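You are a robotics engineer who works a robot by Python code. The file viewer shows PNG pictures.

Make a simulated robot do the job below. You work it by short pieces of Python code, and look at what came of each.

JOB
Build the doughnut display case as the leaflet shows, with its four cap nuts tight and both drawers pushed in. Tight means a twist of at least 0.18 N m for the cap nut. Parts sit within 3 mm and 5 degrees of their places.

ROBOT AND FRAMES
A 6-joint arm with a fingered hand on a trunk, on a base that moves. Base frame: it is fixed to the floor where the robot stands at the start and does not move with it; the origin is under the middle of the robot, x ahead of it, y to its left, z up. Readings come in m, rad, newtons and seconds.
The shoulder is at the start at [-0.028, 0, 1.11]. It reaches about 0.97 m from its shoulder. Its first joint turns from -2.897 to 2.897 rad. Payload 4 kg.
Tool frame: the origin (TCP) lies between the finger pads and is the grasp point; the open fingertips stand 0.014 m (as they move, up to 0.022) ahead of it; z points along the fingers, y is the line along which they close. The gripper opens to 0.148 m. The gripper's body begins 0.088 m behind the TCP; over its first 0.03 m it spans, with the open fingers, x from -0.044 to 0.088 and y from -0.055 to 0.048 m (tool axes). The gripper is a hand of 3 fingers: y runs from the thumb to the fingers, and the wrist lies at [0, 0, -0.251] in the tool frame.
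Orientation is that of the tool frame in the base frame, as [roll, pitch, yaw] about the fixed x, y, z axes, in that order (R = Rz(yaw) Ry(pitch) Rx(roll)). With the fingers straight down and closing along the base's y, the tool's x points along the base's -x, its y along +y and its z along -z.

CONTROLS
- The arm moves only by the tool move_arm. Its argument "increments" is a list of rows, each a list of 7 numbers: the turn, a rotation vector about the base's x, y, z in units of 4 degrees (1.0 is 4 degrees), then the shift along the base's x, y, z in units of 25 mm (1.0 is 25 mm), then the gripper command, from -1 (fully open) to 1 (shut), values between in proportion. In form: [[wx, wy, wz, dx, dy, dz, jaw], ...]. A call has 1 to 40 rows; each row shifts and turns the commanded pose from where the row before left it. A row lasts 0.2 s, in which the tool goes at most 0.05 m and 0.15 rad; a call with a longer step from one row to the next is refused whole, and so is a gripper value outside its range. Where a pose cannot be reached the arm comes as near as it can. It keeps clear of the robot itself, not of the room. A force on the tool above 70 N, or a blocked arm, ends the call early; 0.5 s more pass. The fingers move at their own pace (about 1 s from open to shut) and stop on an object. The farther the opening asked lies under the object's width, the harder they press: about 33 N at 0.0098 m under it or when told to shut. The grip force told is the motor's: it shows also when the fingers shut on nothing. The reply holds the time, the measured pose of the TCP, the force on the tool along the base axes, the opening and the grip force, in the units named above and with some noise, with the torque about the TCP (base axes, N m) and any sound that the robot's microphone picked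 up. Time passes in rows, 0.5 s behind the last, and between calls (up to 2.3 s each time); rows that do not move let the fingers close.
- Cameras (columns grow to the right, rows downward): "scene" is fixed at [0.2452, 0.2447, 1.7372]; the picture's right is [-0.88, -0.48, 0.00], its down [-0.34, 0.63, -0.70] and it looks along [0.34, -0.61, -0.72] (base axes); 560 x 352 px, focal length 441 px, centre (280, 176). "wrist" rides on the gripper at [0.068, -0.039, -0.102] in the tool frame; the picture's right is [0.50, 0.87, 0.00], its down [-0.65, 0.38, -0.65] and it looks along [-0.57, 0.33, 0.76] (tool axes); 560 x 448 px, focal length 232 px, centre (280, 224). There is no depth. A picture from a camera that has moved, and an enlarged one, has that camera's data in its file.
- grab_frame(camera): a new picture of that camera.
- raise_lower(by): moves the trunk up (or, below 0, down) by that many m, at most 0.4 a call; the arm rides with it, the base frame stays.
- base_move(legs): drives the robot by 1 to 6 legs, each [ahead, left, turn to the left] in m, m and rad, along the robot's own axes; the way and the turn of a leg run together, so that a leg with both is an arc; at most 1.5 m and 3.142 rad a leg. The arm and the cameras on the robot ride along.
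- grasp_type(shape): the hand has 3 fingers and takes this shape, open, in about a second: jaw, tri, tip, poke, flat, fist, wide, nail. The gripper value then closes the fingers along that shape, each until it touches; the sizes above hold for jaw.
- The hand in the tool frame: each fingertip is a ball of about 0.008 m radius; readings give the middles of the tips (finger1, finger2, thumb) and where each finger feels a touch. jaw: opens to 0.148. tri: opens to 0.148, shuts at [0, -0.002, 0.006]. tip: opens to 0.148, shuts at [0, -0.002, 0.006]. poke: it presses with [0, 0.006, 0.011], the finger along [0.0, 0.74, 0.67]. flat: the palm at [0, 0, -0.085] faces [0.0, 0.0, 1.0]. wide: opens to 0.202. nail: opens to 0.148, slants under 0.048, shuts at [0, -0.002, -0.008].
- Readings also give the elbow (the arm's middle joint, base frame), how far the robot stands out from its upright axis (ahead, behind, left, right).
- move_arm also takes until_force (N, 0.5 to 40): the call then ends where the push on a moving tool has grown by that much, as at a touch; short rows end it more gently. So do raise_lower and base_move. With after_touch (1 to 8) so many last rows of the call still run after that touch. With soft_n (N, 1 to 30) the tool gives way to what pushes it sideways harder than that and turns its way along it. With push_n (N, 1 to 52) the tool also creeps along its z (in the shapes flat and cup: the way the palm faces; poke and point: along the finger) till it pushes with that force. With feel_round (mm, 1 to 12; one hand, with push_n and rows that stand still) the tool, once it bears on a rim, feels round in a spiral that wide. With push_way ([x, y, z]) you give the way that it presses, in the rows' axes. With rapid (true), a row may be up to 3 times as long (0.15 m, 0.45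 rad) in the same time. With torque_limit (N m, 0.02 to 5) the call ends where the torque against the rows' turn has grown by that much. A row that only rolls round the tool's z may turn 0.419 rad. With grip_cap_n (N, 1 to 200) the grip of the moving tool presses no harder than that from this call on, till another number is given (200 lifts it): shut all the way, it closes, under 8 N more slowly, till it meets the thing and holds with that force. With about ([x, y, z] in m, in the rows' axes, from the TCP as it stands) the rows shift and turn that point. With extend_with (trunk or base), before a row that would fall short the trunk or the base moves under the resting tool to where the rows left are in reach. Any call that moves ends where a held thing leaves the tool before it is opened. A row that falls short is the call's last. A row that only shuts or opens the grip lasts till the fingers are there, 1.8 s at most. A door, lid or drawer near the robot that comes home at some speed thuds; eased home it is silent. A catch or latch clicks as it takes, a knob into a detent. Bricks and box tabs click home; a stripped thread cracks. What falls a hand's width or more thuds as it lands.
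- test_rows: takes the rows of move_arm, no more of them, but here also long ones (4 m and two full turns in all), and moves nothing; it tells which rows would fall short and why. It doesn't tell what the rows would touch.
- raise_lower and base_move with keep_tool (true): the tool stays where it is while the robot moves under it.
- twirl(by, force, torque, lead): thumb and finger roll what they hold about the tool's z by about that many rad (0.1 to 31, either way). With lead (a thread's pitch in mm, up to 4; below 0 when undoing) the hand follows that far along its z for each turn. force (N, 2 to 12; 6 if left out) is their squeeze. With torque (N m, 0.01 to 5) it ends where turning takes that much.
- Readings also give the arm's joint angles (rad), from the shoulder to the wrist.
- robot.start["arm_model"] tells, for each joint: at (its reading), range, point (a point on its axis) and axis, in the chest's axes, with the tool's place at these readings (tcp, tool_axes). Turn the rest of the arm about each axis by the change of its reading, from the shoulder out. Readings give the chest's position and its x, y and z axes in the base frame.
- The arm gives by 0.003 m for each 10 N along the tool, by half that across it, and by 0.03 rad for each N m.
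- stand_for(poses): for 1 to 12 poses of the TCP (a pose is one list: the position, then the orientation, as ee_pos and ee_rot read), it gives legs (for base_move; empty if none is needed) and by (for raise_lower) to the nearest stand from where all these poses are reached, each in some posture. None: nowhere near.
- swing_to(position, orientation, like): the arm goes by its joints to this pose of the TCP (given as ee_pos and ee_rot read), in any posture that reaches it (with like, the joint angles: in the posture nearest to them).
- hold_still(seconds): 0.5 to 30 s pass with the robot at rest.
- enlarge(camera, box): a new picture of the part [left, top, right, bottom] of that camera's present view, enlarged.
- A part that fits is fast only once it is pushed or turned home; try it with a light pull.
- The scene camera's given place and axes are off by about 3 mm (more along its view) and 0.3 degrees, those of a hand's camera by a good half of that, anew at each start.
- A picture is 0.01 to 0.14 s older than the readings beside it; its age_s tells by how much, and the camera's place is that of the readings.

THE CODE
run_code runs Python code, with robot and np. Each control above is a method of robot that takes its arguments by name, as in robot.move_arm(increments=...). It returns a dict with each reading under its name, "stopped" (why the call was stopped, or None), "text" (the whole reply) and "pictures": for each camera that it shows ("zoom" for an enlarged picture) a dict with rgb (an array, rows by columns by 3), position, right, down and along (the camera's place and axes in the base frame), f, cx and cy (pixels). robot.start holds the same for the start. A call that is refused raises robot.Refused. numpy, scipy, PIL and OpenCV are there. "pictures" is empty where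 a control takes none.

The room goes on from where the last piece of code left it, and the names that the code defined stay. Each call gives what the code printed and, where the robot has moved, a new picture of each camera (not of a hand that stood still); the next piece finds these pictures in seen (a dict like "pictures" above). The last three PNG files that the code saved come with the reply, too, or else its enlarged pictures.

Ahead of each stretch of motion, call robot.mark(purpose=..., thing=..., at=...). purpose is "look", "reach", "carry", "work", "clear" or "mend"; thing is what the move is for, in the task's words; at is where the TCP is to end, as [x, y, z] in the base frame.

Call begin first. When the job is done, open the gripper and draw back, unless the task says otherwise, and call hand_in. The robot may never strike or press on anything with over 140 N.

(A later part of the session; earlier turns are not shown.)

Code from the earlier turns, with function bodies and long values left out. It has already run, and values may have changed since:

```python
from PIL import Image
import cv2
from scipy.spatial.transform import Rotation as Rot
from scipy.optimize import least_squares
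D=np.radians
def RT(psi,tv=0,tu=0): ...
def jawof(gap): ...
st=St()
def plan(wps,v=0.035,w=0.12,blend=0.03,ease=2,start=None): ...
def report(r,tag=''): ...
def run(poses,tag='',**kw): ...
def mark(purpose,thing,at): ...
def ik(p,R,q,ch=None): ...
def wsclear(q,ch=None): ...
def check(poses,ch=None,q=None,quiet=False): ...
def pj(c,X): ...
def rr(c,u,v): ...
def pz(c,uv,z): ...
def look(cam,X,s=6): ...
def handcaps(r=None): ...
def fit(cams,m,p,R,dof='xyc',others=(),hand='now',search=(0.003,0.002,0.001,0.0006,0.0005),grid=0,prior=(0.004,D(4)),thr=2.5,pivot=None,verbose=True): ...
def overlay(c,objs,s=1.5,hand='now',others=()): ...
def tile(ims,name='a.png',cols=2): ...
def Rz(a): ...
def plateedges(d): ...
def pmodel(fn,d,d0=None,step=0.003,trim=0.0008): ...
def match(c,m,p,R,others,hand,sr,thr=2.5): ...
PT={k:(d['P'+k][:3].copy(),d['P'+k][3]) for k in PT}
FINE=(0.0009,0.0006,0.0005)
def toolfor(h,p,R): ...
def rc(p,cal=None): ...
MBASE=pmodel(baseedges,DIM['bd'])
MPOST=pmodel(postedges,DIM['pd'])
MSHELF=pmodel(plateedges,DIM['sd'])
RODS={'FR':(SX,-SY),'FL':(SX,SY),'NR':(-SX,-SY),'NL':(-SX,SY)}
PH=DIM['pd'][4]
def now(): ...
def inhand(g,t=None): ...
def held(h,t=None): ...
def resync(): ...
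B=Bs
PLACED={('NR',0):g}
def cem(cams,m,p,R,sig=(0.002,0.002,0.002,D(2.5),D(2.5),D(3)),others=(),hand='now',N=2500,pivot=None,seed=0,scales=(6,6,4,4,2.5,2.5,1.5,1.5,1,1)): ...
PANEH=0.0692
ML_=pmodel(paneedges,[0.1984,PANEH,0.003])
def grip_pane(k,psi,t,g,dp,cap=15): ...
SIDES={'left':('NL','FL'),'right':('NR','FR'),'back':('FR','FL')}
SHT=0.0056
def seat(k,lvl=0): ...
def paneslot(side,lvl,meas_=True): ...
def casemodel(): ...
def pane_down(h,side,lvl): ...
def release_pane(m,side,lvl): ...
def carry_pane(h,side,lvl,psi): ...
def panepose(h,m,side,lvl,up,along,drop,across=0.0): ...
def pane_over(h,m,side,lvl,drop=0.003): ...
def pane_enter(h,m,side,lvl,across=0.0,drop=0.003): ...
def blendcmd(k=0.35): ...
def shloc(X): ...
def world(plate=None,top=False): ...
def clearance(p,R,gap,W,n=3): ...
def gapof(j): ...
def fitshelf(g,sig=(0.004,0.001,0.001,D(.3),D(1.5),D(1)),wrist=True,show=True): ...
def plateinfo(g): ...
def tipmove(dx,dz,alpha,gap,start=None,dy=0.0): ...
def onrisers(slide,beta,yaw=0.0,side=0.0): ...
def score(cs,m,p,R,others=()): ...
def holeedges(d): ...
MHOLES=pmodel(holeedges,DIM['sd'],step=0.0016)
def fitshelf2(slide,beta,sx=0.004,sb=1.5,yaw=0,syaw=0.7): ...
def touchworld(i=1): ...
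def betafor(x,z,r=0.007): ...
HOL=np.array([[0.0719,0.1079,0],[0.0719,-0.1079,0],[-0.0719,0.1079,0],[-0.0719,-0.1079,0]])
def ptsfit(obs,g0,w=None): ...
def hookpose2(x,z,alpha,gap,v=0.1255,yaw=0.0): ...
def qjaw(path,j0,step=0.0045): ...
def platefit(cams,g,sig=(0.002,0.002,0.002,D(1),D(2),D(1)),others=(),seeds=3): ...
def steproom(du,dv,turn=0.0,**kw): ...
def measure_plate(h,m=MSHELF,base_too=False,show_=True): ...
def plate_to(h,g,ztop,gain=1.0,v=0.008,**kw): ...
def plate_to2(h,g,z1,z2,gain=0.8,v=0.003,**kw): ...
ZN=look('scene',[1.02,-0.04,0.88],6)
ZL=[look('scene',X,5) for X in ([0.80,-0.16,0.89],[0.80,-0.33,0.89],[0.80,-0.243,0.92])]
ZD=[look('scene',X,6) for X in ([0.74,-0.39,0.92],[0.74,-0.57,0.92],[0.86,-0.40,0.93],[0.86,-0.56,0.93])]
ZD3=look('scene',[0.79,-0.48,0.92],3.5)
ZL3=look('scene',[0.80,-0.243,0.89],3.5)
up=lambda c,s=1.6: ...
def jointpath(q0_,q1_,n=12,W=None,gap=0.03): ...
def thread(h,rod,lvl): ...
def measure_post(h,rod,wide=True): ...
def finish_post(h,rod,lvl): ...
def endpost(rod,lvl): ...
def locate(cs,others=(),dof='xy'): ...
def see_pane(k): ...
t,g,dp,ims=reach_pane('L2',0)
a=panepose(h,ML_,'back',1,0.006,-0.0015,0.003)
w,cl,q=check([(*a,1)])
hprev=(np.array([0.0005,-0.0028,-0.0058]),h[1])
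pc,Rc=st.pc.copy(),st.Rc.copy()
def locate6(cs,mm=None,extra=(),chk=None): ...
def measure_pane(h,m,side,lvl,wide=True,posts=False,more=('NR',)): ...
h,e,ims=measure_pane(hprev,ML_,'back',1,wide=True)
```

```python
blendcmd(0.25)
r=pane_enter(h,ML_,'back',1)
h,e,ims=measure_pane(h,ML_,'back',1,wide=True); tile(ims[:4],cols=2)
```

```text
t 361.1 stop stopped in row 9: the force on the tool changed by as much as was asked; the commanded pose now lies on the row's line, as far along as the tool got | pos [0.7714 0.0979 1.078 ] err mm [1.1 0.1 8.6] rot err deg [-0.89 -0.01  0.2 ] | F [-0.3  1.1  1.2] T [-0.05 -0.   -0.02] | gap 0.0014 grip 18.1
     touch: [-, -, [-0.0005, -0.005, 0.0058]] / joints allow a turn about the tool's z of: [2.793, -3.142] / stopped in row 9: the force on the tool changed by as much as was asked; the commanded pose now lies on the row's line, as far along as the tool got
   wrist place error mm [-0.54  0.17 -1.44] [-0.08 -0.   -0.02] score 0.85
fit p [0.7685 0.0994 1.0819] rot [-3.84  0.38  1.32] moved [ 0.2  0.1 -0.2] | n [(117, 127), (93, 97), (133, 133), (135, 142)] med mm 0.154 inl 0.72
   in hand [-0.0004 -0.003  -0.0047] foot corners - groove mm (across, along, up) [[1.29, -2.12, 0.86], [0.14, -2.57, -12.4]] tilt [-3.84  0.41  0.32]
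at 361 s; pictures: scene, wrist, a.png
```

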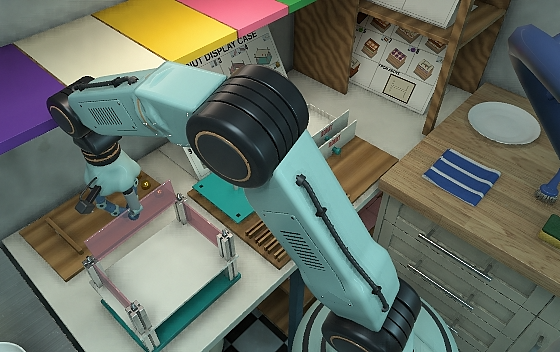

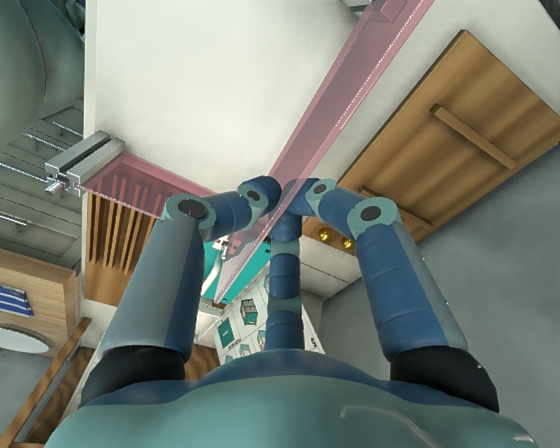

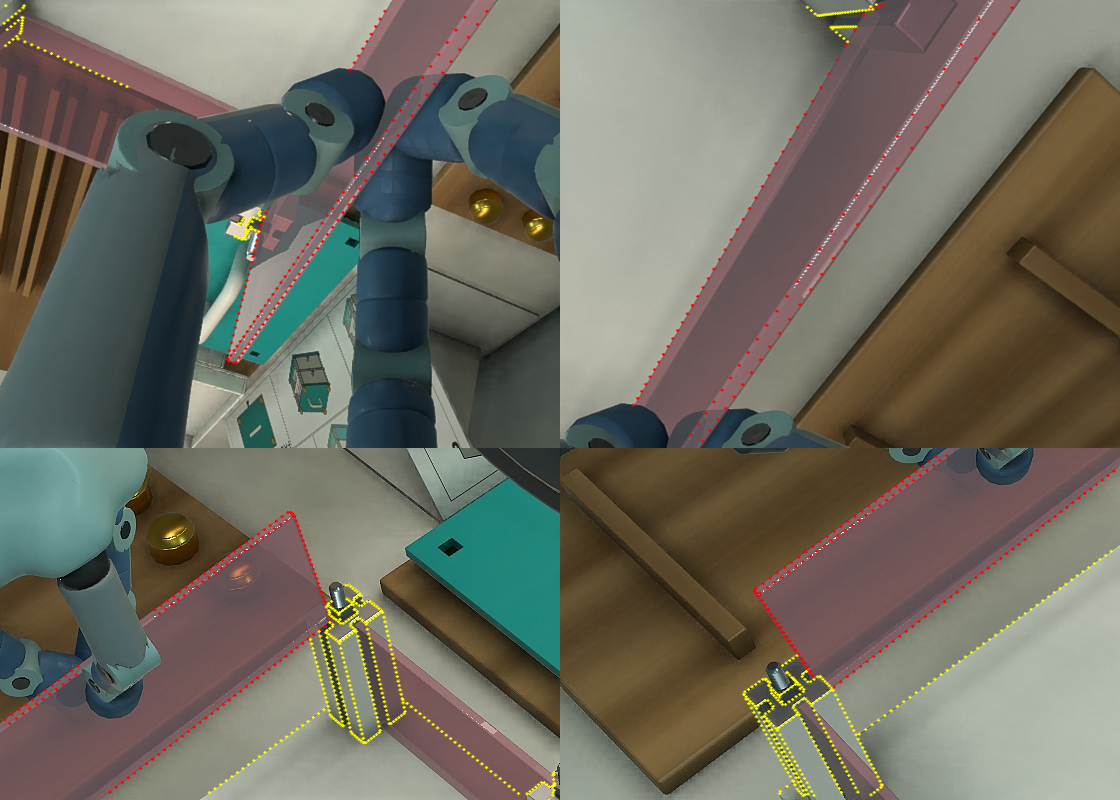

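```python
mark('mend','pane',st.p)
W_=[panepose(h,ML_,'back',1,-0.0040,-0.0008,0.0063,-0.0001),panepose(h,ML_,'back',1,-0.0042,0.0,0.0062,-0.0002),panepose(h,ML_,'back',1,-0.008,0.0,0.003,-0.0002),panepose(h,ML_,'back',1,-0.014,-0.0002,0,-0.0002)]
path=plan([(*W_[0],None)],v=0.002,ease=0); path+=plan([(*W_[1],None)],v=0.001,ease=0,start=path[-1]); path+=plan([(*w_,None) for w_ in W_[2:]],v=0.002,w=0.012,ease=0,blend=0.0005,start=path[-1])
r=run(path,until_force=4)
h,e,ims=measure_pane(h,ML_,'back',1,wide=True); tile(ims[:4],cols=2)
```

```text
t 363.4 stop None | pos [0.7713 0.0953 1.0702] err mm [ 1.3 -2.1  1.1] rot err deg [ 0.24 -0.24 -0.19] | F [-0.5 -1.  -0.7] T [ 0.02 -0.04  0.01] | gap 0.0014 grip 18.0
     touch: [-, -, [0.0004, -0.0053, 0.006]] / joints allow a turn about the tool's z of: [2.793, -2.967]
   wrist place error mm [ 0.42  0.38 -1.92] [ 0.03 -0.1  -0.03] score 0.85
fit p [0.7681 0.0954 1.0727] rot [2.02 0.15 0.95] moved [ 0.5  0.  -0.3] | n [(107, 114), (78, 91), (117, 123), (143, 145)] med mm 0.097 inl 0.79
   in hand [-0.0003 -0.0023 -0.0041] foot corners - groove mm (across, along, up) [[0.49, 0.81, -18.64], [0.67, 0.69, -11.62]] tilt [ 2.03  0.13 -0.05]
at 363 s; pictures: scene, wrist, a.png
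```

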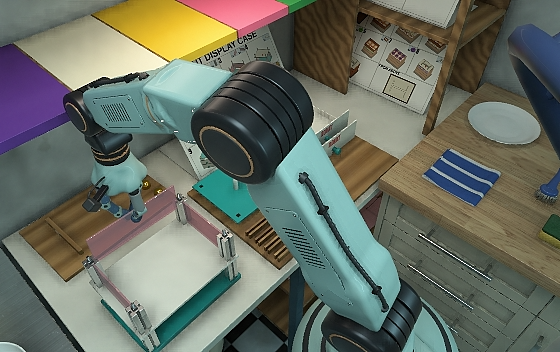

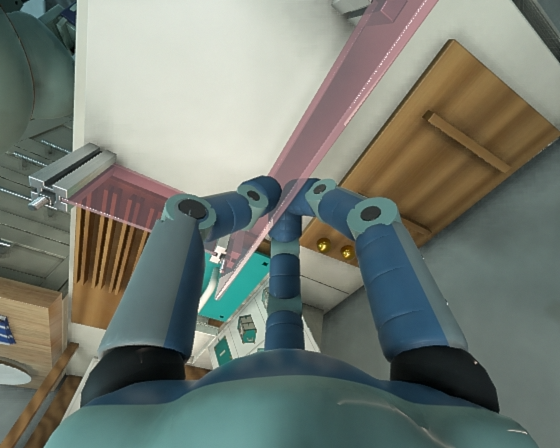

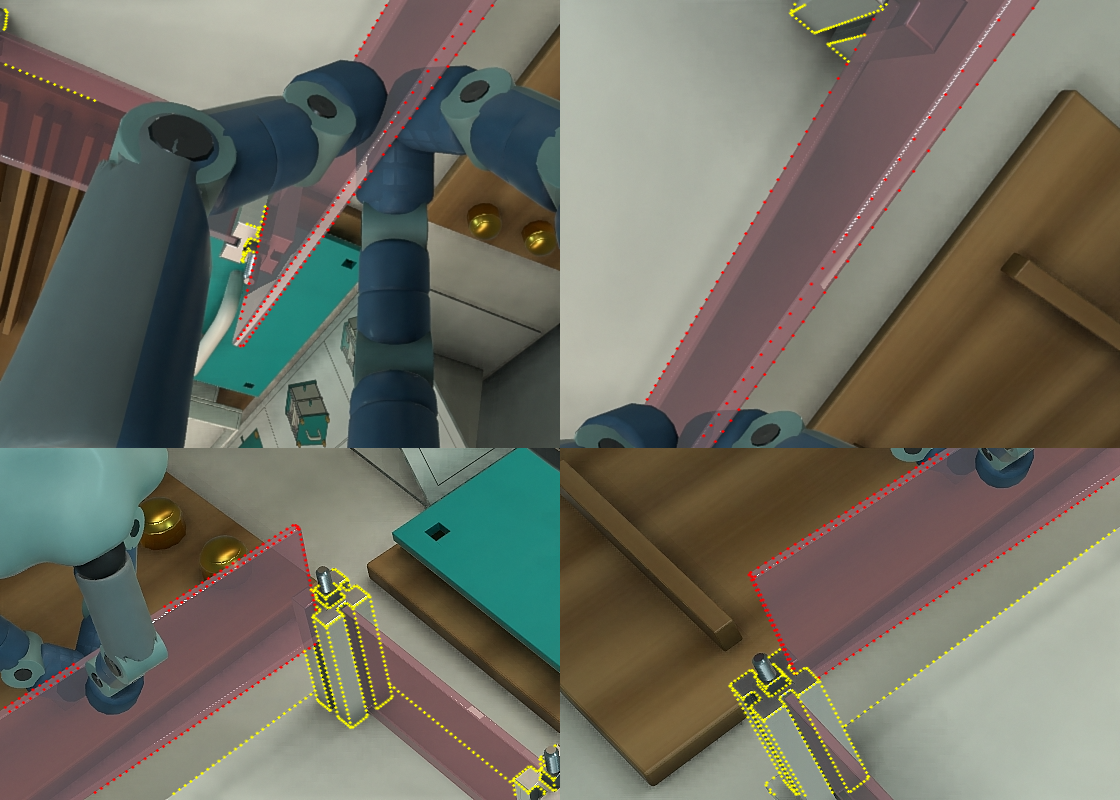

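```python
c,R=paneslot('back',1); mark('carry','pane',toolfor(h,c,R)[0])
r,dz=pane_down(h,'back',1)
if dz<0.003:
    release_pane(ML_,'back',1)
    cs=[look('scene',c+R@[0,s*0.08,-0.03],6) for s in (-1,1)]+[look('wrist',seat('FR',1),5)]
    tile([overlay(c_,[(ML_,c,R)],1.0,others=[(MPOST,*x) for x in PLACED.values()]) for c_ in cs],cols=3)
```

```text
t 366.7 stop stopped in row 13: the force on the tool changed by as much as was asked; the commanded pose now lies on the row's line, as far along as the tool got | pos [0.7691 0.0975 1.0153] err mm [0.3 0.1 4.7] rot err deg [ 0.08  0.2  -0.03] | F [ 0.5 -0.5  2.4] T [-0.    0.01  0.02] | gap 0.0014 grip 18.6
     touch: [-, -, [0.0002, -0.0057, 0.0067]] / joints allow a turn about the tool's z of: [2.793, -2.967] / stopped in row 13: the force on the tool changed by as much as was asked; the commanded pose now lies on the row's line, as far along as the tool got
   pane above seat mm [-0.6 -1.   0.7]
 t 368.0 stop None | pos [0.7691 0.0975 1.0149] err mm [ 0.   0.  -0.4] rot err deg [0. 0. 0.] | F [ 0.3 -0.6  0. ] T [ 0.01 -0.01  0.02] | gap 0.0224 grip 0.0
     mean force: [0.57, -0.01, 0.73] / joints allow a turn about the tool's z of: [2.793, -2.967]
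at 368 s; pictures: scene, wrist, a.png
```

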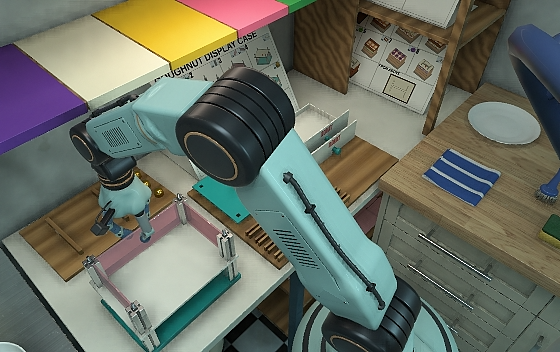

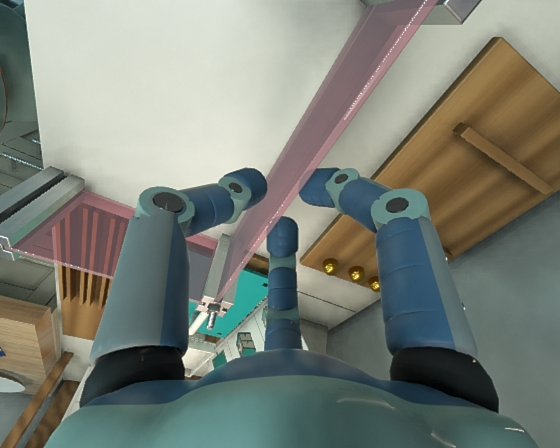

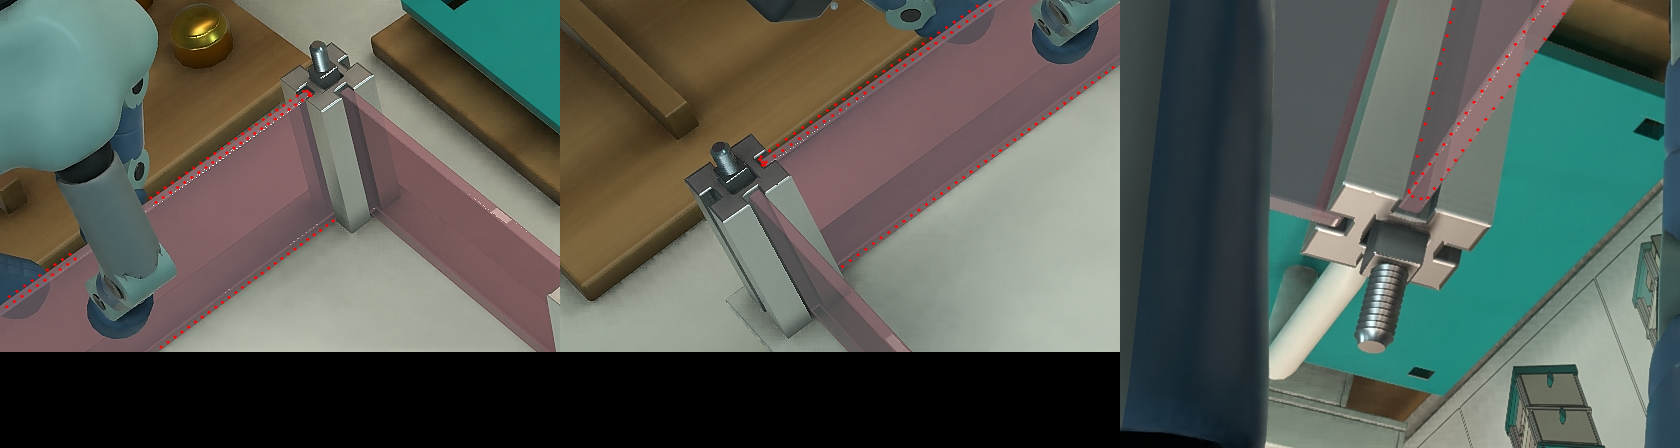

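```python
NOH=([],[])
for c in ZL+[ZL3,ZN,ZD3]+ZD: c['hand']=NOH
obs=[(ZL3,HOL[0],((1069-896)/1.6,326/1.6)),(ZL3,HOL[1],((1394-896)/1.6,104/1.6)),(ZL3,HOL[2],((1277-896)/1.6,488/1.6))]
P3=[pz(ZL3,o[2],0.8922) for o in obs]; print(P3)
g0=((P3[1]+P3[2])/2,Rz(np.arctan2(*(P3[0]-P3[2])[1::-1])))
oth=[(MPOST,PT['H'][0],Rz(PT['H'][1]))]
g=fit(ZL+[ZL3],MSHELF,*g0,dof='xyc',others=oth); LID=fit(ZL+[ZL3],MSHELF,*g,dof='xyzc',others=oth,search=FINE)
im=overlay(ZL[2],[(MSHELF,*LID)],2.5); Image.fromarray(im).save('a.png')
tile([overlay(c,[(MSHELF,*LID)],1.5) for c in ZL[:2]],cols=2,name='b.png')
```

```text
[array([ 0.8711, -0.1329,  0.8922]), array([ 0.8718, -0.3477,  0.8922]), array([ 0.728 , -0.1332,  0.8922])]
fit p [ 0.7997 -0.2409  0.8922] rot [0.   0.   0.02] moved [-0.2 -0.4  0. ] | n [(315, 315), (174, 176), (302, 302), (452, 454)] med mm 0.185 inl 0.72
fit p [ 0.8017 -0.2422  0.8894] rot [0.  0.  0.1] moved [ 2.  -1.3 -2.8] | n [(315, 315), (177, 178), (304, 305), (453, 456)] med mm 0.191 inl 0.73
at 368 s; pictures: a.png, b.png
```

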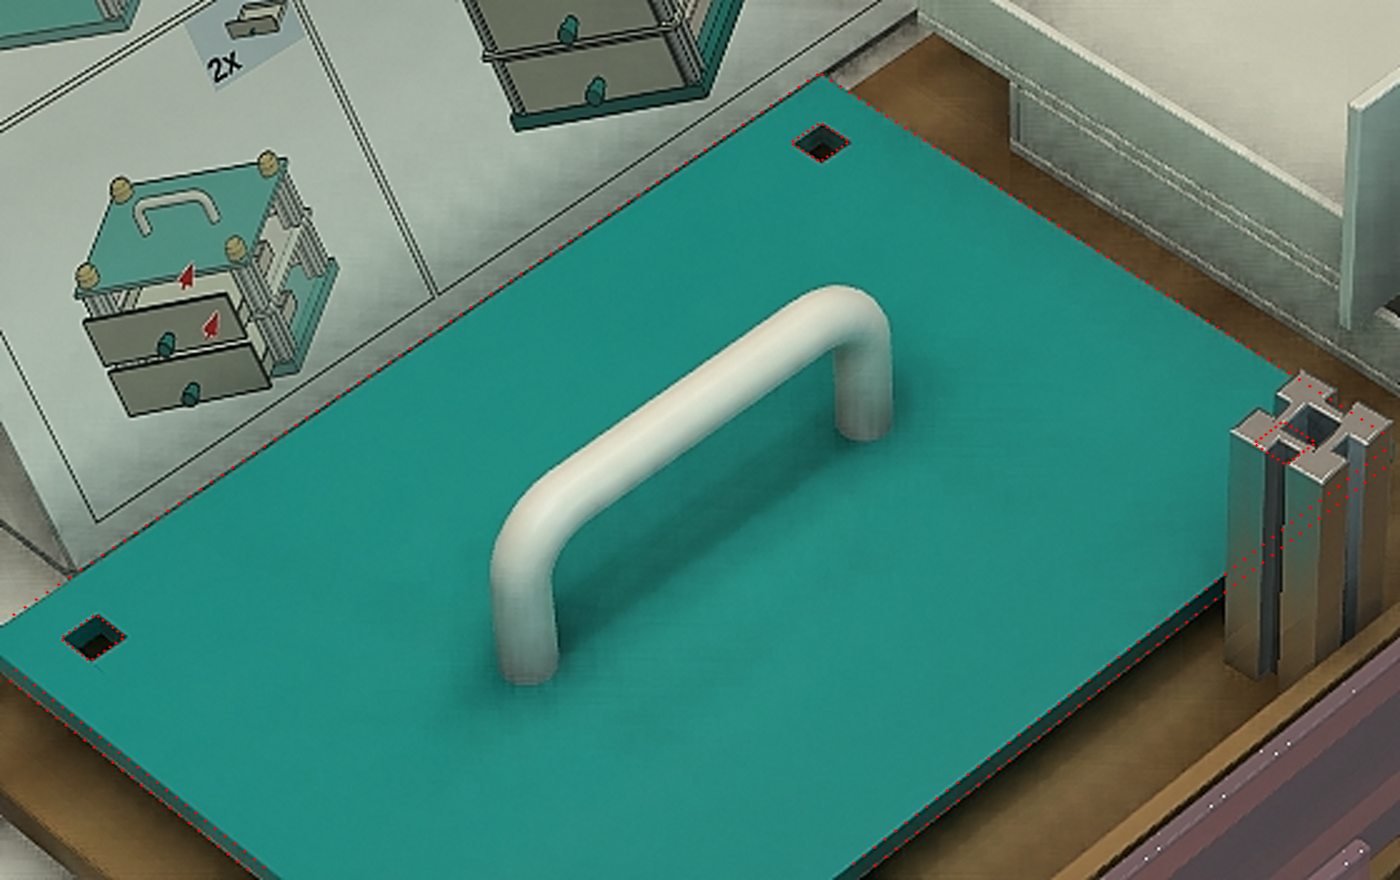

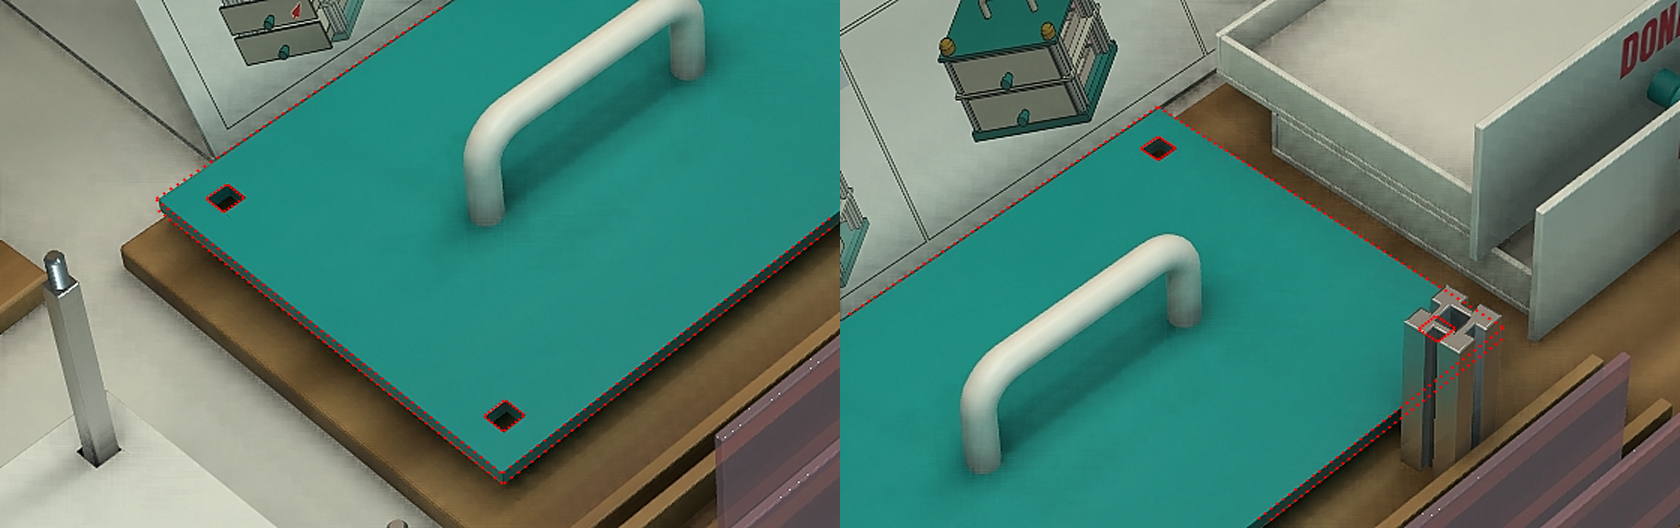

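```python
c=ZL[2]
for z in (0.8894,0.8922):
    fl=pz(c,(528/2.5,668/2.5),z); fr=pz(c,(863/2.5,424/2.5),z); print(z,fl,fr,(fl+fr)/2,np.linalg.norm(fl-fr))
    o,d=rr(c,690/2.5,410/2.5); t_=((fl[0]+fr[0])/2-o[0])/d[0]; print('bar',o+t_*d,'dia',58/2.5*np.linalg.norm(fr-o)/c['f'],60/2.5*np.linalg.norm(fl-o)/c['f'])
```

```text
0.8894 [ 0.8004 -0.1914  0.8894] [ 0.8011 -0.2912  0.8894] [ 0.8007 -0.2413  0.8894] 0.09986274128947498
bar [ 0.8007 -0.2414  0.9293] dia 0.012707312191448824 0.012644735513163592
0.8922 [ 0.7984 -0.1897  0.8922] [ 0.799  -0.2893  0.8922] [ 0.7987 -0.2395  0.8922] 0.09953244060529028
bar [ 0.7987 -0.2396  0.932 ] dia 0.012665282162463171 0.01260291245946607
at 368 s; pictures: none, as the robot has not moved
```

```python
def fitdims(cams,fn,d0,free,g,dof='xyzc',others=(),searches=(0.0015,0.001,0.0006,0.0004,0.0004),hand=None):
    ax=['xyzabc'.index(k) for k in dof]; d0=np.array(d0,float); x=np.zeros(len(ax)+len(free))
    def unp(x):
        f_=np.zeros(6); f_[ax]=x[:len(ax)]; d=d0.copy(); d[free]+=x[len(ax):]
        return pmodel(fn,d,d0),g[0]+f_[:3],Rot.from_rotvec(f_[3:]).as_matrix()@g[1],d
    for sr in searches:
        m,p,R,d=unp(x); M=[(c,match(c,m,p,R,others,c.get('hand',hand or handcaps()),sr)) for c in cams]; M=[a for a in M if a[1] is not None]
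        def f_(x):
            m,p,R,d=unp(x); return np.concatenate([((pj(c,m['pts'][i]@R.T+p)-t)*n).sum(1)*s/0.00015 for c,(i,t,n,s) in M]+[x/0.003])
        s=least_squares(f_,x,loss='cauchy',x_scale=0.001); x=s.x
    m,p,R,d=unp(x); res=s.fun[:-len(x)]*0.15; print('p',p,'rot',np.round(np.degrees(Rot.from_matrix(R).as_rotvec()),2),'dims',np.round(d,5),'med',round(float(np.median(np.abs(res))),3),'inl',round(float((np.abs(res)<0.3).mean()),2))
    return m,(p,R),d
othH=[(MPOST,PT['H'][0],Rz(PT['H'][1]))]
for t0 in (0.0055,0.007):
    m,g,d=fitdims(ZL+[ZL3],plateedges,[0.0888,0.1248,t0,0.0719,0.1078,0.0046],[0,1,2,5],(np.array([0.8007,-0.2413,0.8894]),Rz(0.001)),others=othH)
MLID,LID,DLID=m,g,d
im=[overlay(c,[(MLID,*LID)],3) for c in ZL[:2]]
tile([im[0][300:600,250:750],im[0][750:1050,800:1300],im[1][150:450,450:950]],cols=3)
```

```text
p [ 0.8013 -0.2424  0.8892] rot [0.   0.   0.01] dims [0.0887 0.1248 0.0062 0.0719 0.1078 0.0048] med 0.079 inl 0.93
p [ 0.8013 -0.2424  0.8892] rot [0.   0.   0.01] dims [0.0887 0.1248 0.0062 0.0719 0.1078 0.0048] med 0.079 inl 0.93
at 368 s; pictures: a.png
```

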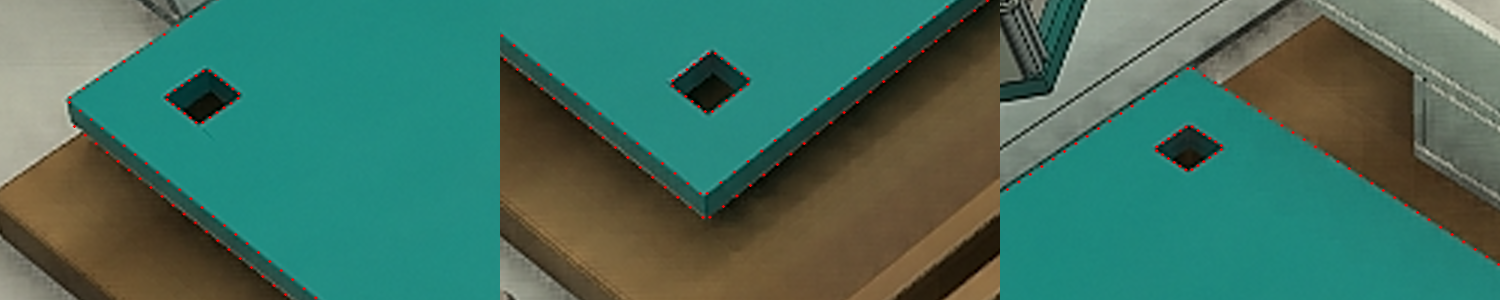

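```python
resync()
BAR=LID[0]+[0,0,0.040]; jl=jawof(0.04)
tp=BAR+[0.0015,0,0.0045]; tR=RT(0)
wps=[(np.array([st.p[0],st.p[1],1.07]),None,None),(np.array([0.74,-0.06,1.075]),tR,jl),(np.array([0.755,-0.19,1.0]),tR,jl),(np.array([0.79,-0.238,0.966]),tR,jl),(tp+[0,0,0.026],tR,jl)]
path=plan(wps,v=0.035,blend=[0.015,0.05,0.03,0.008]); w,cl,q=check(path)
print([round(wsclear(ik(p,R,q)[0]),3) for p,R,j in path])
W=world(); W['bar']=(BAR,np.eye(3),[0.0063,0.056,0.0063]); print([clearance(p,R,gapof(j),W,1)[0] for p,R,j in path])
```

```text
rows 15 ik err 0.0 wall shelf clear 0.012 q end [ 1.92  0.69  0.    1.56  0.17  0.95 -0.53] margin [0.94 1.37 0.   0.73 2.69 0.89 2.47]
[np.float64(0.012), np.float64(0.012), np.float64(0.015), np.float64(0.022), np.float64(0.029), np.float64(0.036), np.float64(0.04), np.float64(0.037), np.float64(0.032), np.float64(0.028), np.float64(0.025), np.float64(0.022), np.float64(0.023), np.float64(0.026), np.float64(0.022)]
[(-4.3, 'wshelf', 'wrist'), (-4.3, 'wshelf', 'wrist'), (2.0, 'wshelf', 'wrist'), (9.0, 'wshelf', 'wrist'), (16.0, 'wshelf', 'wrist'), (22.8, 'wshelf', 'wrist'), (22.3, 'rodFR', 'f0.2'), (25.0, 'wshelf', 'wrist'), (21.9, 'wshelf', 'wrist'), (18.4, 'wshelf', 'wrist'), (16.3, 'wshelf', 'wrist'), (13.1, 'wshelf', 'wrist'), (11.1, 'wshelf', 'wrist'), (13.5, 'wshelf', 'wrist'), (12.4, 'bar', 'f0.2')]
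at 368 s; pictures: none, as the robot has not moved
```

```python
mark('reach','lid',tp); r=run(path)
t=now(); cw=rc(robot.grab_frame(camera='wrist')['pictures']['wrist'])
cs=[cw]+[look('wrist',LID[0]+LID[1]@H_,4) for H_ in HOL[[0,1,3]]]
g=cem(cs,MLID,*LID,sig=(0.002,0.002,0.002,D(.1),D(.1),D(0.3)),N=1500); g=fit(cs,MLID,*g,dof='xyzc',search=FINE); print((LID[0]-g[0])*1000)
im=overlay(cw,[(MLID,*g)],2)
for s in np.linspace(-0.04,0.04,17):
    for dx in (-0.0063,0,0.0063):
        u=pj(cw,g[0]+[dx,s,0.04])*2; cv2.circle(im,(int(u[0]),int(u[1])),1,(255,255,0),-1)
tile([im],cols=1)
```

```text
t 371.4 stop None | pos [ 0.8056 -0.2417  0.9604] err mm [2.8 0.7 0.7] rot err deg [ 0.   -0.03  0.11] | F [ 0.6  0.2 -0.7] T [ 0.01 -0.02 -0.01] | gap 0.0391 grip 0.3
     joints allow a turn about the tool's z of: [3.491, -2.443]
fit p [ 0.8028 -0.2445  0.889 ] rot [-0.01 -0.02 -0.05] moved [-0.  -0.   0.1] | n [(153, 153), (52, 52), (42, 42), (13, 13)] med mm 0.136 inl 0.9
[-1.4654  2.0566  0.2499]
at 371 s; pictures: scene, wrist, a.png
```

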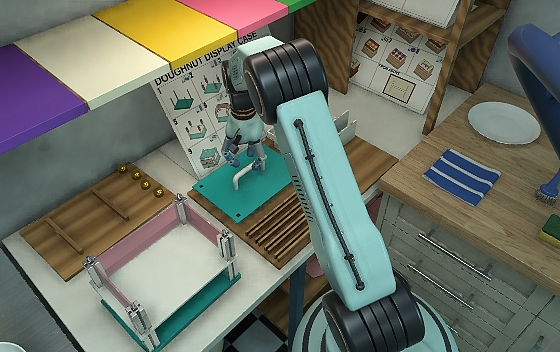

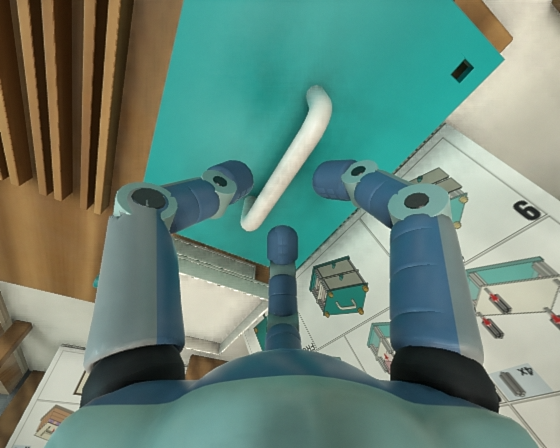

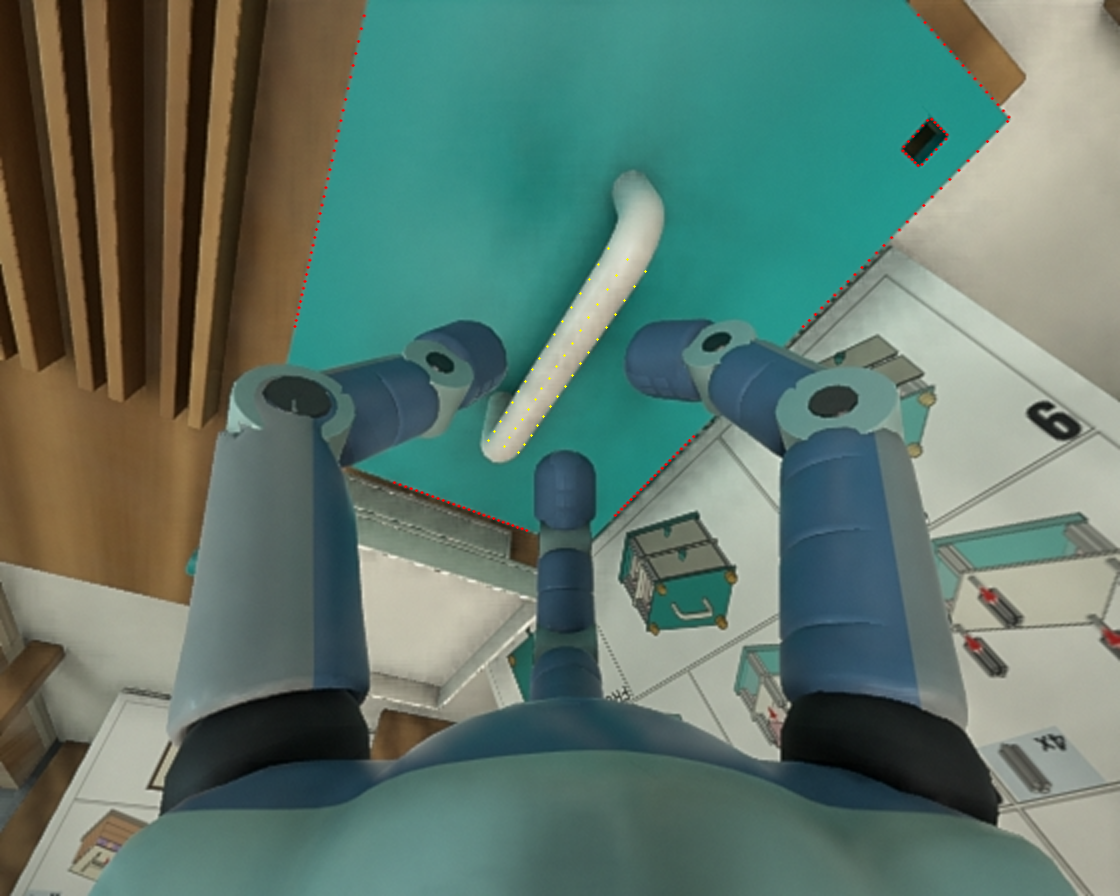

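```python
dp=LID[0]-g[0]; st.pc,st.Rc=st.p.copy(),st.R.copy(); st.p,st.R=t[0]+dp,t[1]; blendcmd(0.2)
tp=BAR+[0.003,0,0.0045]
r=run(plan([(tp+[0,0,0.018],tR,None),(tp,tR,None)],v=0.008,ease=1,blend=0.003),until_force=4); assert not r['stopped']
r=run([(st.p,st.R,1.0)]*2,grip_cap_n=200); print(r['fingertips'])
def lidinhand(h=None,g=None,wide=False):
    t=now(); g=g or held(h,t); cw=rc(robot.grab_frame(camera='wrist')['pictures']['wrist']); cs=[cw]+[look('wrist',g[0]+g[1]@H_,4) for H_ in HOL[[0,1,3]]]
    if wide: g=cem(cs,MLID,*g,sig=(0.001,0.001,0.001,D(1),D(1.5),D(1)),N=2000,pivot=[0,0,0.04])
    g=fit(cs,MLID,*g,dof='xyzabc',search=(0.002,0.001,0.0006,0.0005),prior=(0.002,D(2))); h=inhand(g,t)
    print('   bar in hand',h[0]+h[1]@[0,0,0.04],'rot',np.round(np.degrees(Rot.from_matrix(RT(0)@h[1]).as_rotvec()),2)); return h,g,t,cw
hL,g,t,cw=lidinhand(g=(LID[0]-dp,LID[1]),wide=True); tile([overlay(cw,[(MLID,*g)],1.5)],cols=1)
```

```text
t 373.1 stop None | pos [ 0.8052 -0.2438  0.9338] err mm [ 0.9 -1.4  0.1] rot err deg [ 0.   -0.15  0.11] | F [ 0.6 -0.7 -0.2] T [ 0.01 -0.01 -0.01] | gap 0.0391 grip 0.1
     joints allow a turn about the tool's z of: [3.491, -2.443]
 t 374.6 stop None | pos [ 0.8054 -0.2437  0.9336] err mm [ 1.1 -1.3 -0.1] rot err deg [ 0.   -0.15  0.11] | F [1.7 0.8 0.1] T [ 0.01 -0.02  0.01] | gap 0.0106 grip 0.1
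     mean force: [0.48, -0.34, 0.36] / touch: [[0.0112, 0.0012, 0.0061], [-0.0094, 0.0014, 0.0059], [-0.0006, -0.0126, 0.0066]] / joints allow a turn about the tool's z of: [3.491, -2.443]
[[0.0114, 0.0068, 0.0061], [-0.0101, 0.0064, 0.0074], [-0.0003, -0.0184, 0.007]]
fit p [ 0.799  -0.243   0.8889] rot [-0.01 -0.1  -0.15] moved [-0.1 -0.2  0.1] | n [(163, 163), (48, 48), (38, 38), (25, 25)] med mm 0.088 inl 0.86
   bar in hand [ 0.0008 -0.0055  0.0045] rot [-0.01  0.02 -0.2 ]
at 375 s; pictures: scene, wrist, a.png
```

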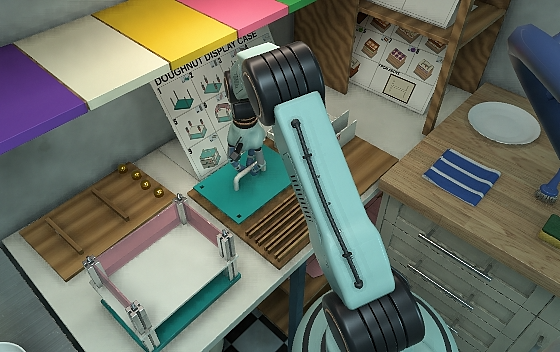

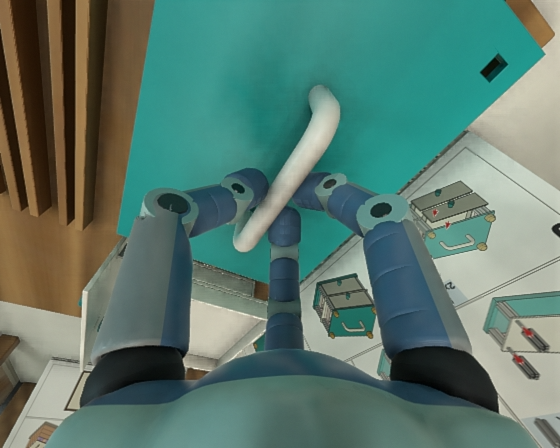

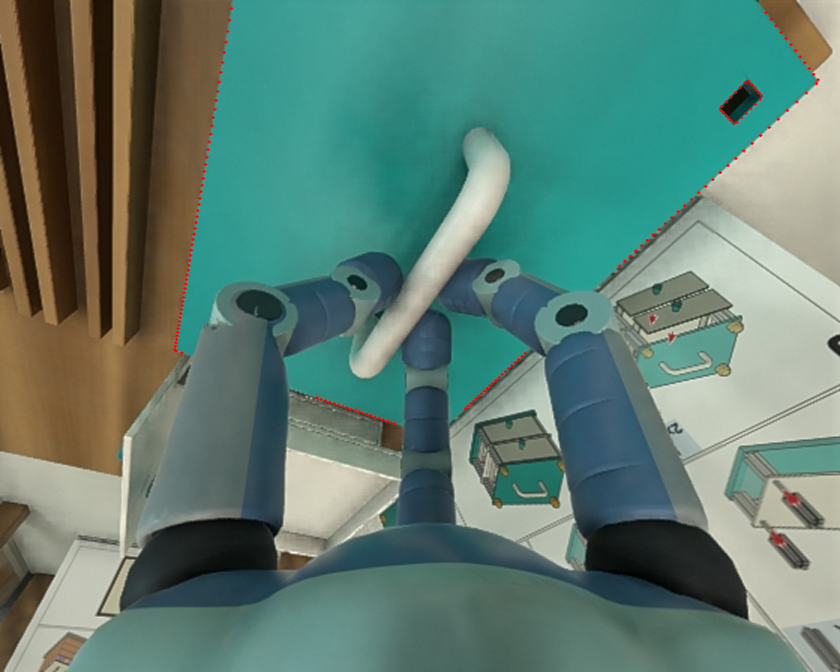

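```python
r=robot.hold_still(seconds=0.5); st.r=r; report(r); print(r['fingertips'])
hL,g,t,cw=lidinhand(hL)
```

```text
t 375.1 stop None | pos [ 0.8051 -0.2443  0.9341] err mm [ 0.7 -1.8  0.4] rot err deg [ 0.   -0.15  0.11] | F [-0.7  0.2  0.8] T [ 0.03  0.01 -0.02] | gap 0.0081 grip 33.1
     mean force: [0.58, 0.11, 0.34] / touch: [[0.0036, 0.0022, 0.0065], [-0.0025, 0.0015, 0.0065], [-0.0002, -0.013, 0.0051]]
[[0.0065, 0.005, 0.0061], [-0.0061, 0.0045, 0.0066], [0.0005, -0.0181, 0.0062]]
fit p [ 0.7984 -0.242   0.8885] rot [ 0.1   0.09 -0.12] moved [-1.4 -0.1  0.5] | n [(161, 161), (48, 48), (33, 33), (23, 23)] med mm 0.093 inl 0.94
   bar in hand [ 0.0006 -0.0068  0.004 ] rot [ 0.04  0.15 -0.16]
at 375 s; pictures: scene, wrist, 1304_zoom.png, 1306_zoom.png, 1308_zoom.png
```

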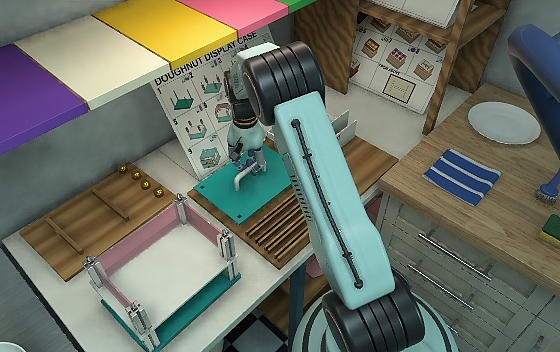

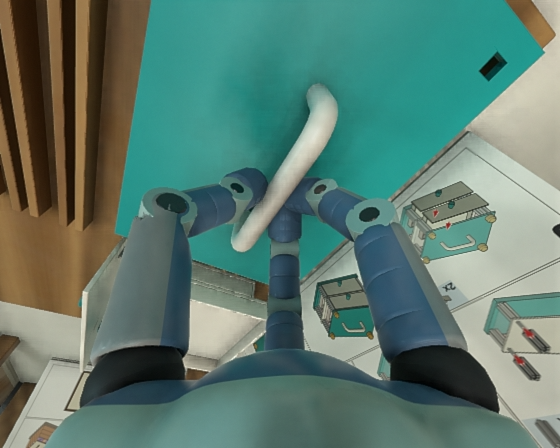

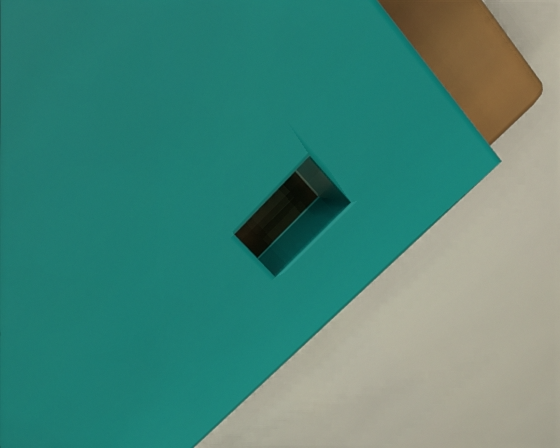

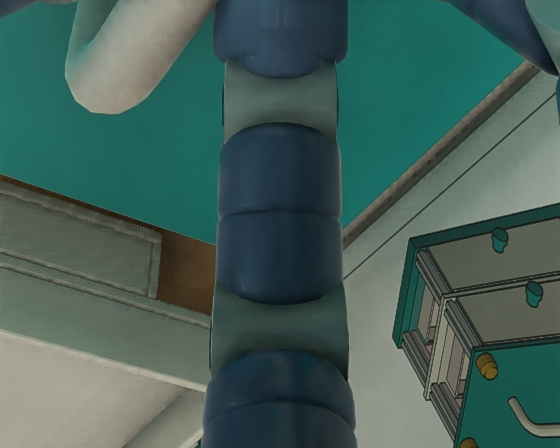

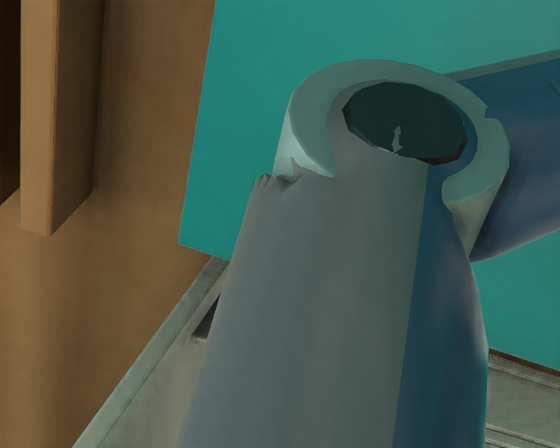

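```python
LT=DLID[2]; zl=B[0][2]+2*PH+SHT+LT-0.0006
tp,tR=toolfor(hL,np.array([*B[0][:2],1.037+LT+0.022]),B[1]); print(tp,zl)
wps=[(st.p+[-0.004,0.003,0.024],None,None),(np.array([0.742,-0.22,1.0]),None,None),(np.array([0.712,-0.195,tp[2]+0.008]),None,None),(tp+[0,0,0.008],tR,None),(tp,tR,None)]
path=plan(wps,v=0.028,blend=[0.012,0.03,0.03,0.006],ease=3); w,cl,q=check(path); assert w<0.001 and cl>0.008
mark('carry','lid',tp-[0,0,0.04]); r=run(path); print(r['fingertips'])
hL,g,t,cw=lidinhand(hL,wide=True)
tile([overlay(cw,[(MLID,*g)],1.5),overlay(look('scene',g[0],3),[(MLID,*g)],1.5)],cols=2)
```

```text
[0.702  0.0956 1.1092] 1.0246692714577876
rows 22 ik err 0.0 wall shelf clear 0.026 q end [1.3  0.12 0.   1.85 0.15 1.14 0.11] margin [0.91 1.34 0.   0.69 2.69 0.83 2.45]
 t 380.0 stop None | pos [0.7036 0.0956 1.1084] err mm [ 1.6 -0.  -0.8] rot err deg [ 0.1  -0.06 -0.24] | F [ 0.6 -0.  -3.7] T [-0.01  0.03 -0.01] | gap 0.0096 grip 32.8
     touch: [-, -, [0.0008, -0.0119, 0.0037]] / joints allow a turn about the tool's z of: [2.793, -3.142]
[[0.0046, 0.0048, 0.0046], [-0.0042, 0.0051, 0.0048], [0.0, -0.0159, 0.0049]]
fit p [0.6973 0.0964 1.0656] rot [ 0.13 -1.25  1.39] moved [ 0.  -0.1  0.3] | n [(158, 167), (47, 47), (27, 37), (24, 24)] med mm 0.09 inl 0.92
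   bar in hand [ 0.0006 -0.0064  0.0009] rot [-0.01 -1.    0.35]
at 380 s; pictures: scene, wrist, a.png
```

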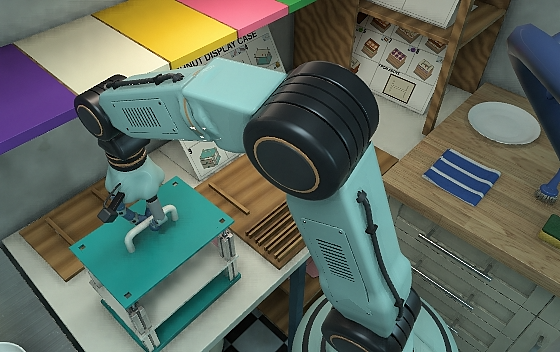

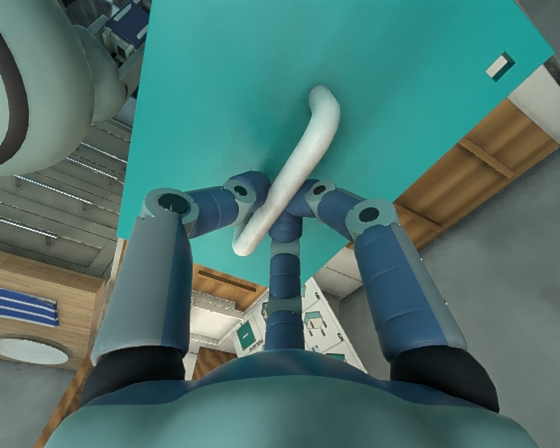

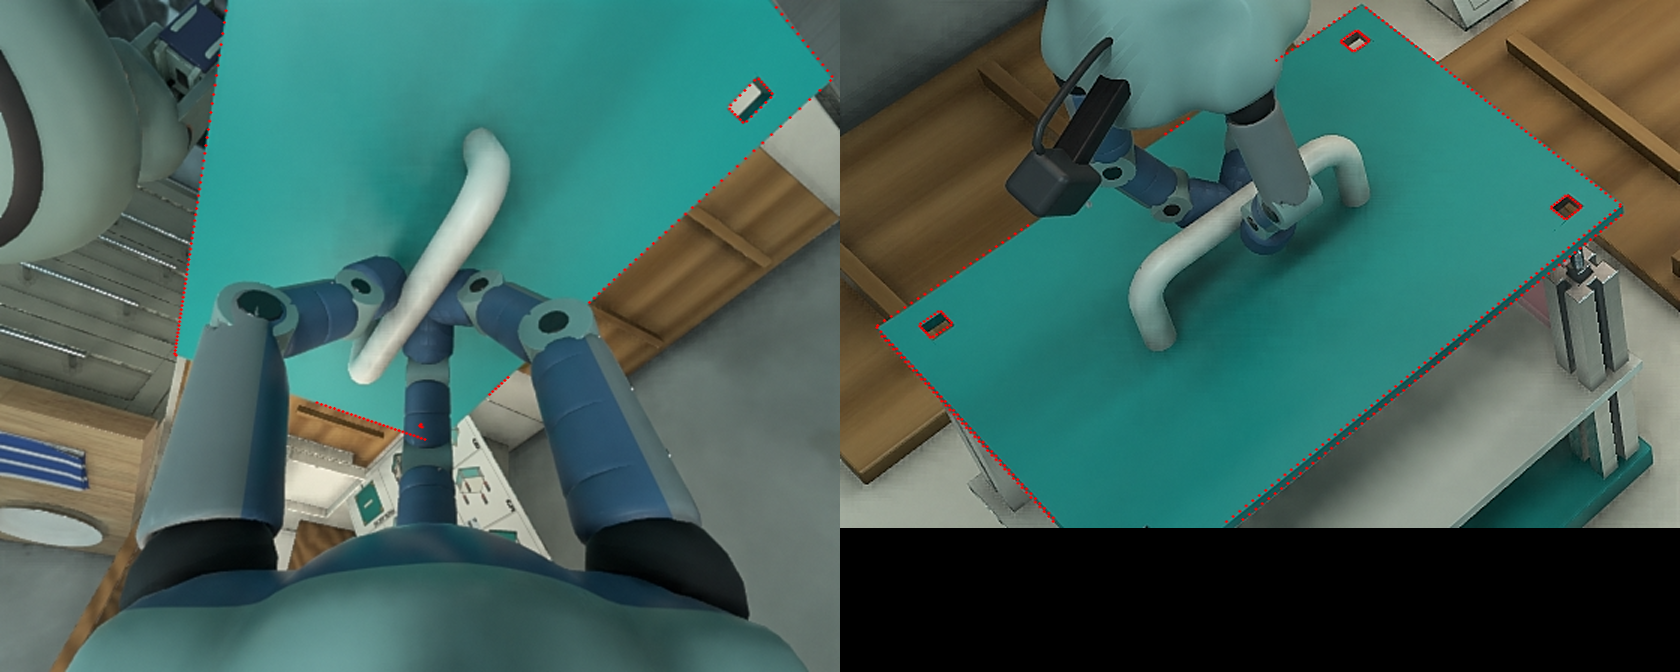

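```python
def measure_lid(h):
    h,gw,t,cw=lidinhand(h)
    cs=[look('scene',gw[0]+gw[1]@(H_*[0.85,0.85,1]),5) for H_ in HOL]
    g0=cem(cs,MHOLES,*gw,sig=(0.002,0.002,0.0003,D(.1),D(.1),D(0.5)),N=1500)
    g=fit(cs,MLID,*g0,dof='xyzabc',search=FINE,prior=(0.002,D(0.5)))
    for nm,a in (('wrist',gw),('scene6',g)):
        print('  ',nm,'off mm',np.round((a[0]-[*B[0][:2],0])*1000,2),'rot',np.round(np.degrees(Rot.from_matrix(a[1]@B[1].T).as_rotvec()),2))
    return h,t,gw,g,cs
hL,t,gw,g6,cs=measure_lid(hL)
cb=[look('scene',B[0]+B[1]@[x,y,z],4.5) for x,y,z in ((*RODS['NL'],0.08),(*RODS['NR'],0.08),(-0.08,0,0))]
gb=fit(cb,casemodel(),*B,others=[(MLID,*g6)],search=FINE); print(gb[0]-B[0],np.degrees(Rot.from_matrix(gb[1]@B[1].T).as_rotvec()))
tile([overlay(c,[(MLID,*g6)],1.0) for c in cs],cols=2)
```

```text
fit p [0.6974 0.0964 1.0656] rot [ 0.12 -1.24  1.39] moved [0. 0. 0.] | n [(158, 167), (47, 47), (27, 37), (24, 24)] med mm 0.084 inl 0.94
   bar in hand [ 0.0007 -0.0064  0.0009] rot [-0.02 -1.    0.34]
fit p [0.6957 0.0967 1.0669] rot [-0.03 -1.15  1.48] moved [-0.8  0.4  1.2] | n [(101, 111), (121, 122), (190, 212), (139, 139)] med mm 0.088 inl 0.86
   wrist off mm [   2.19    0.36 1065.62] rot [ 0.14 -1.24  0.17]
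   scene6 off mm [   0.49    0.63 1066.93] rot [-0.02 -1.15  0.26]
fit p [0.6953 0.096  0.8743] rot [0.   0.   1.19] moved [ 0.1 -0.1  0. ] | n [(718, 742), (474, 504), (505, 522)] med mm 0.179 inl 0.71
[ 0.0001 -0.0001  0.    ] [ 0.      0.     -0.0299]
at 380 s; pictures: a.png
```

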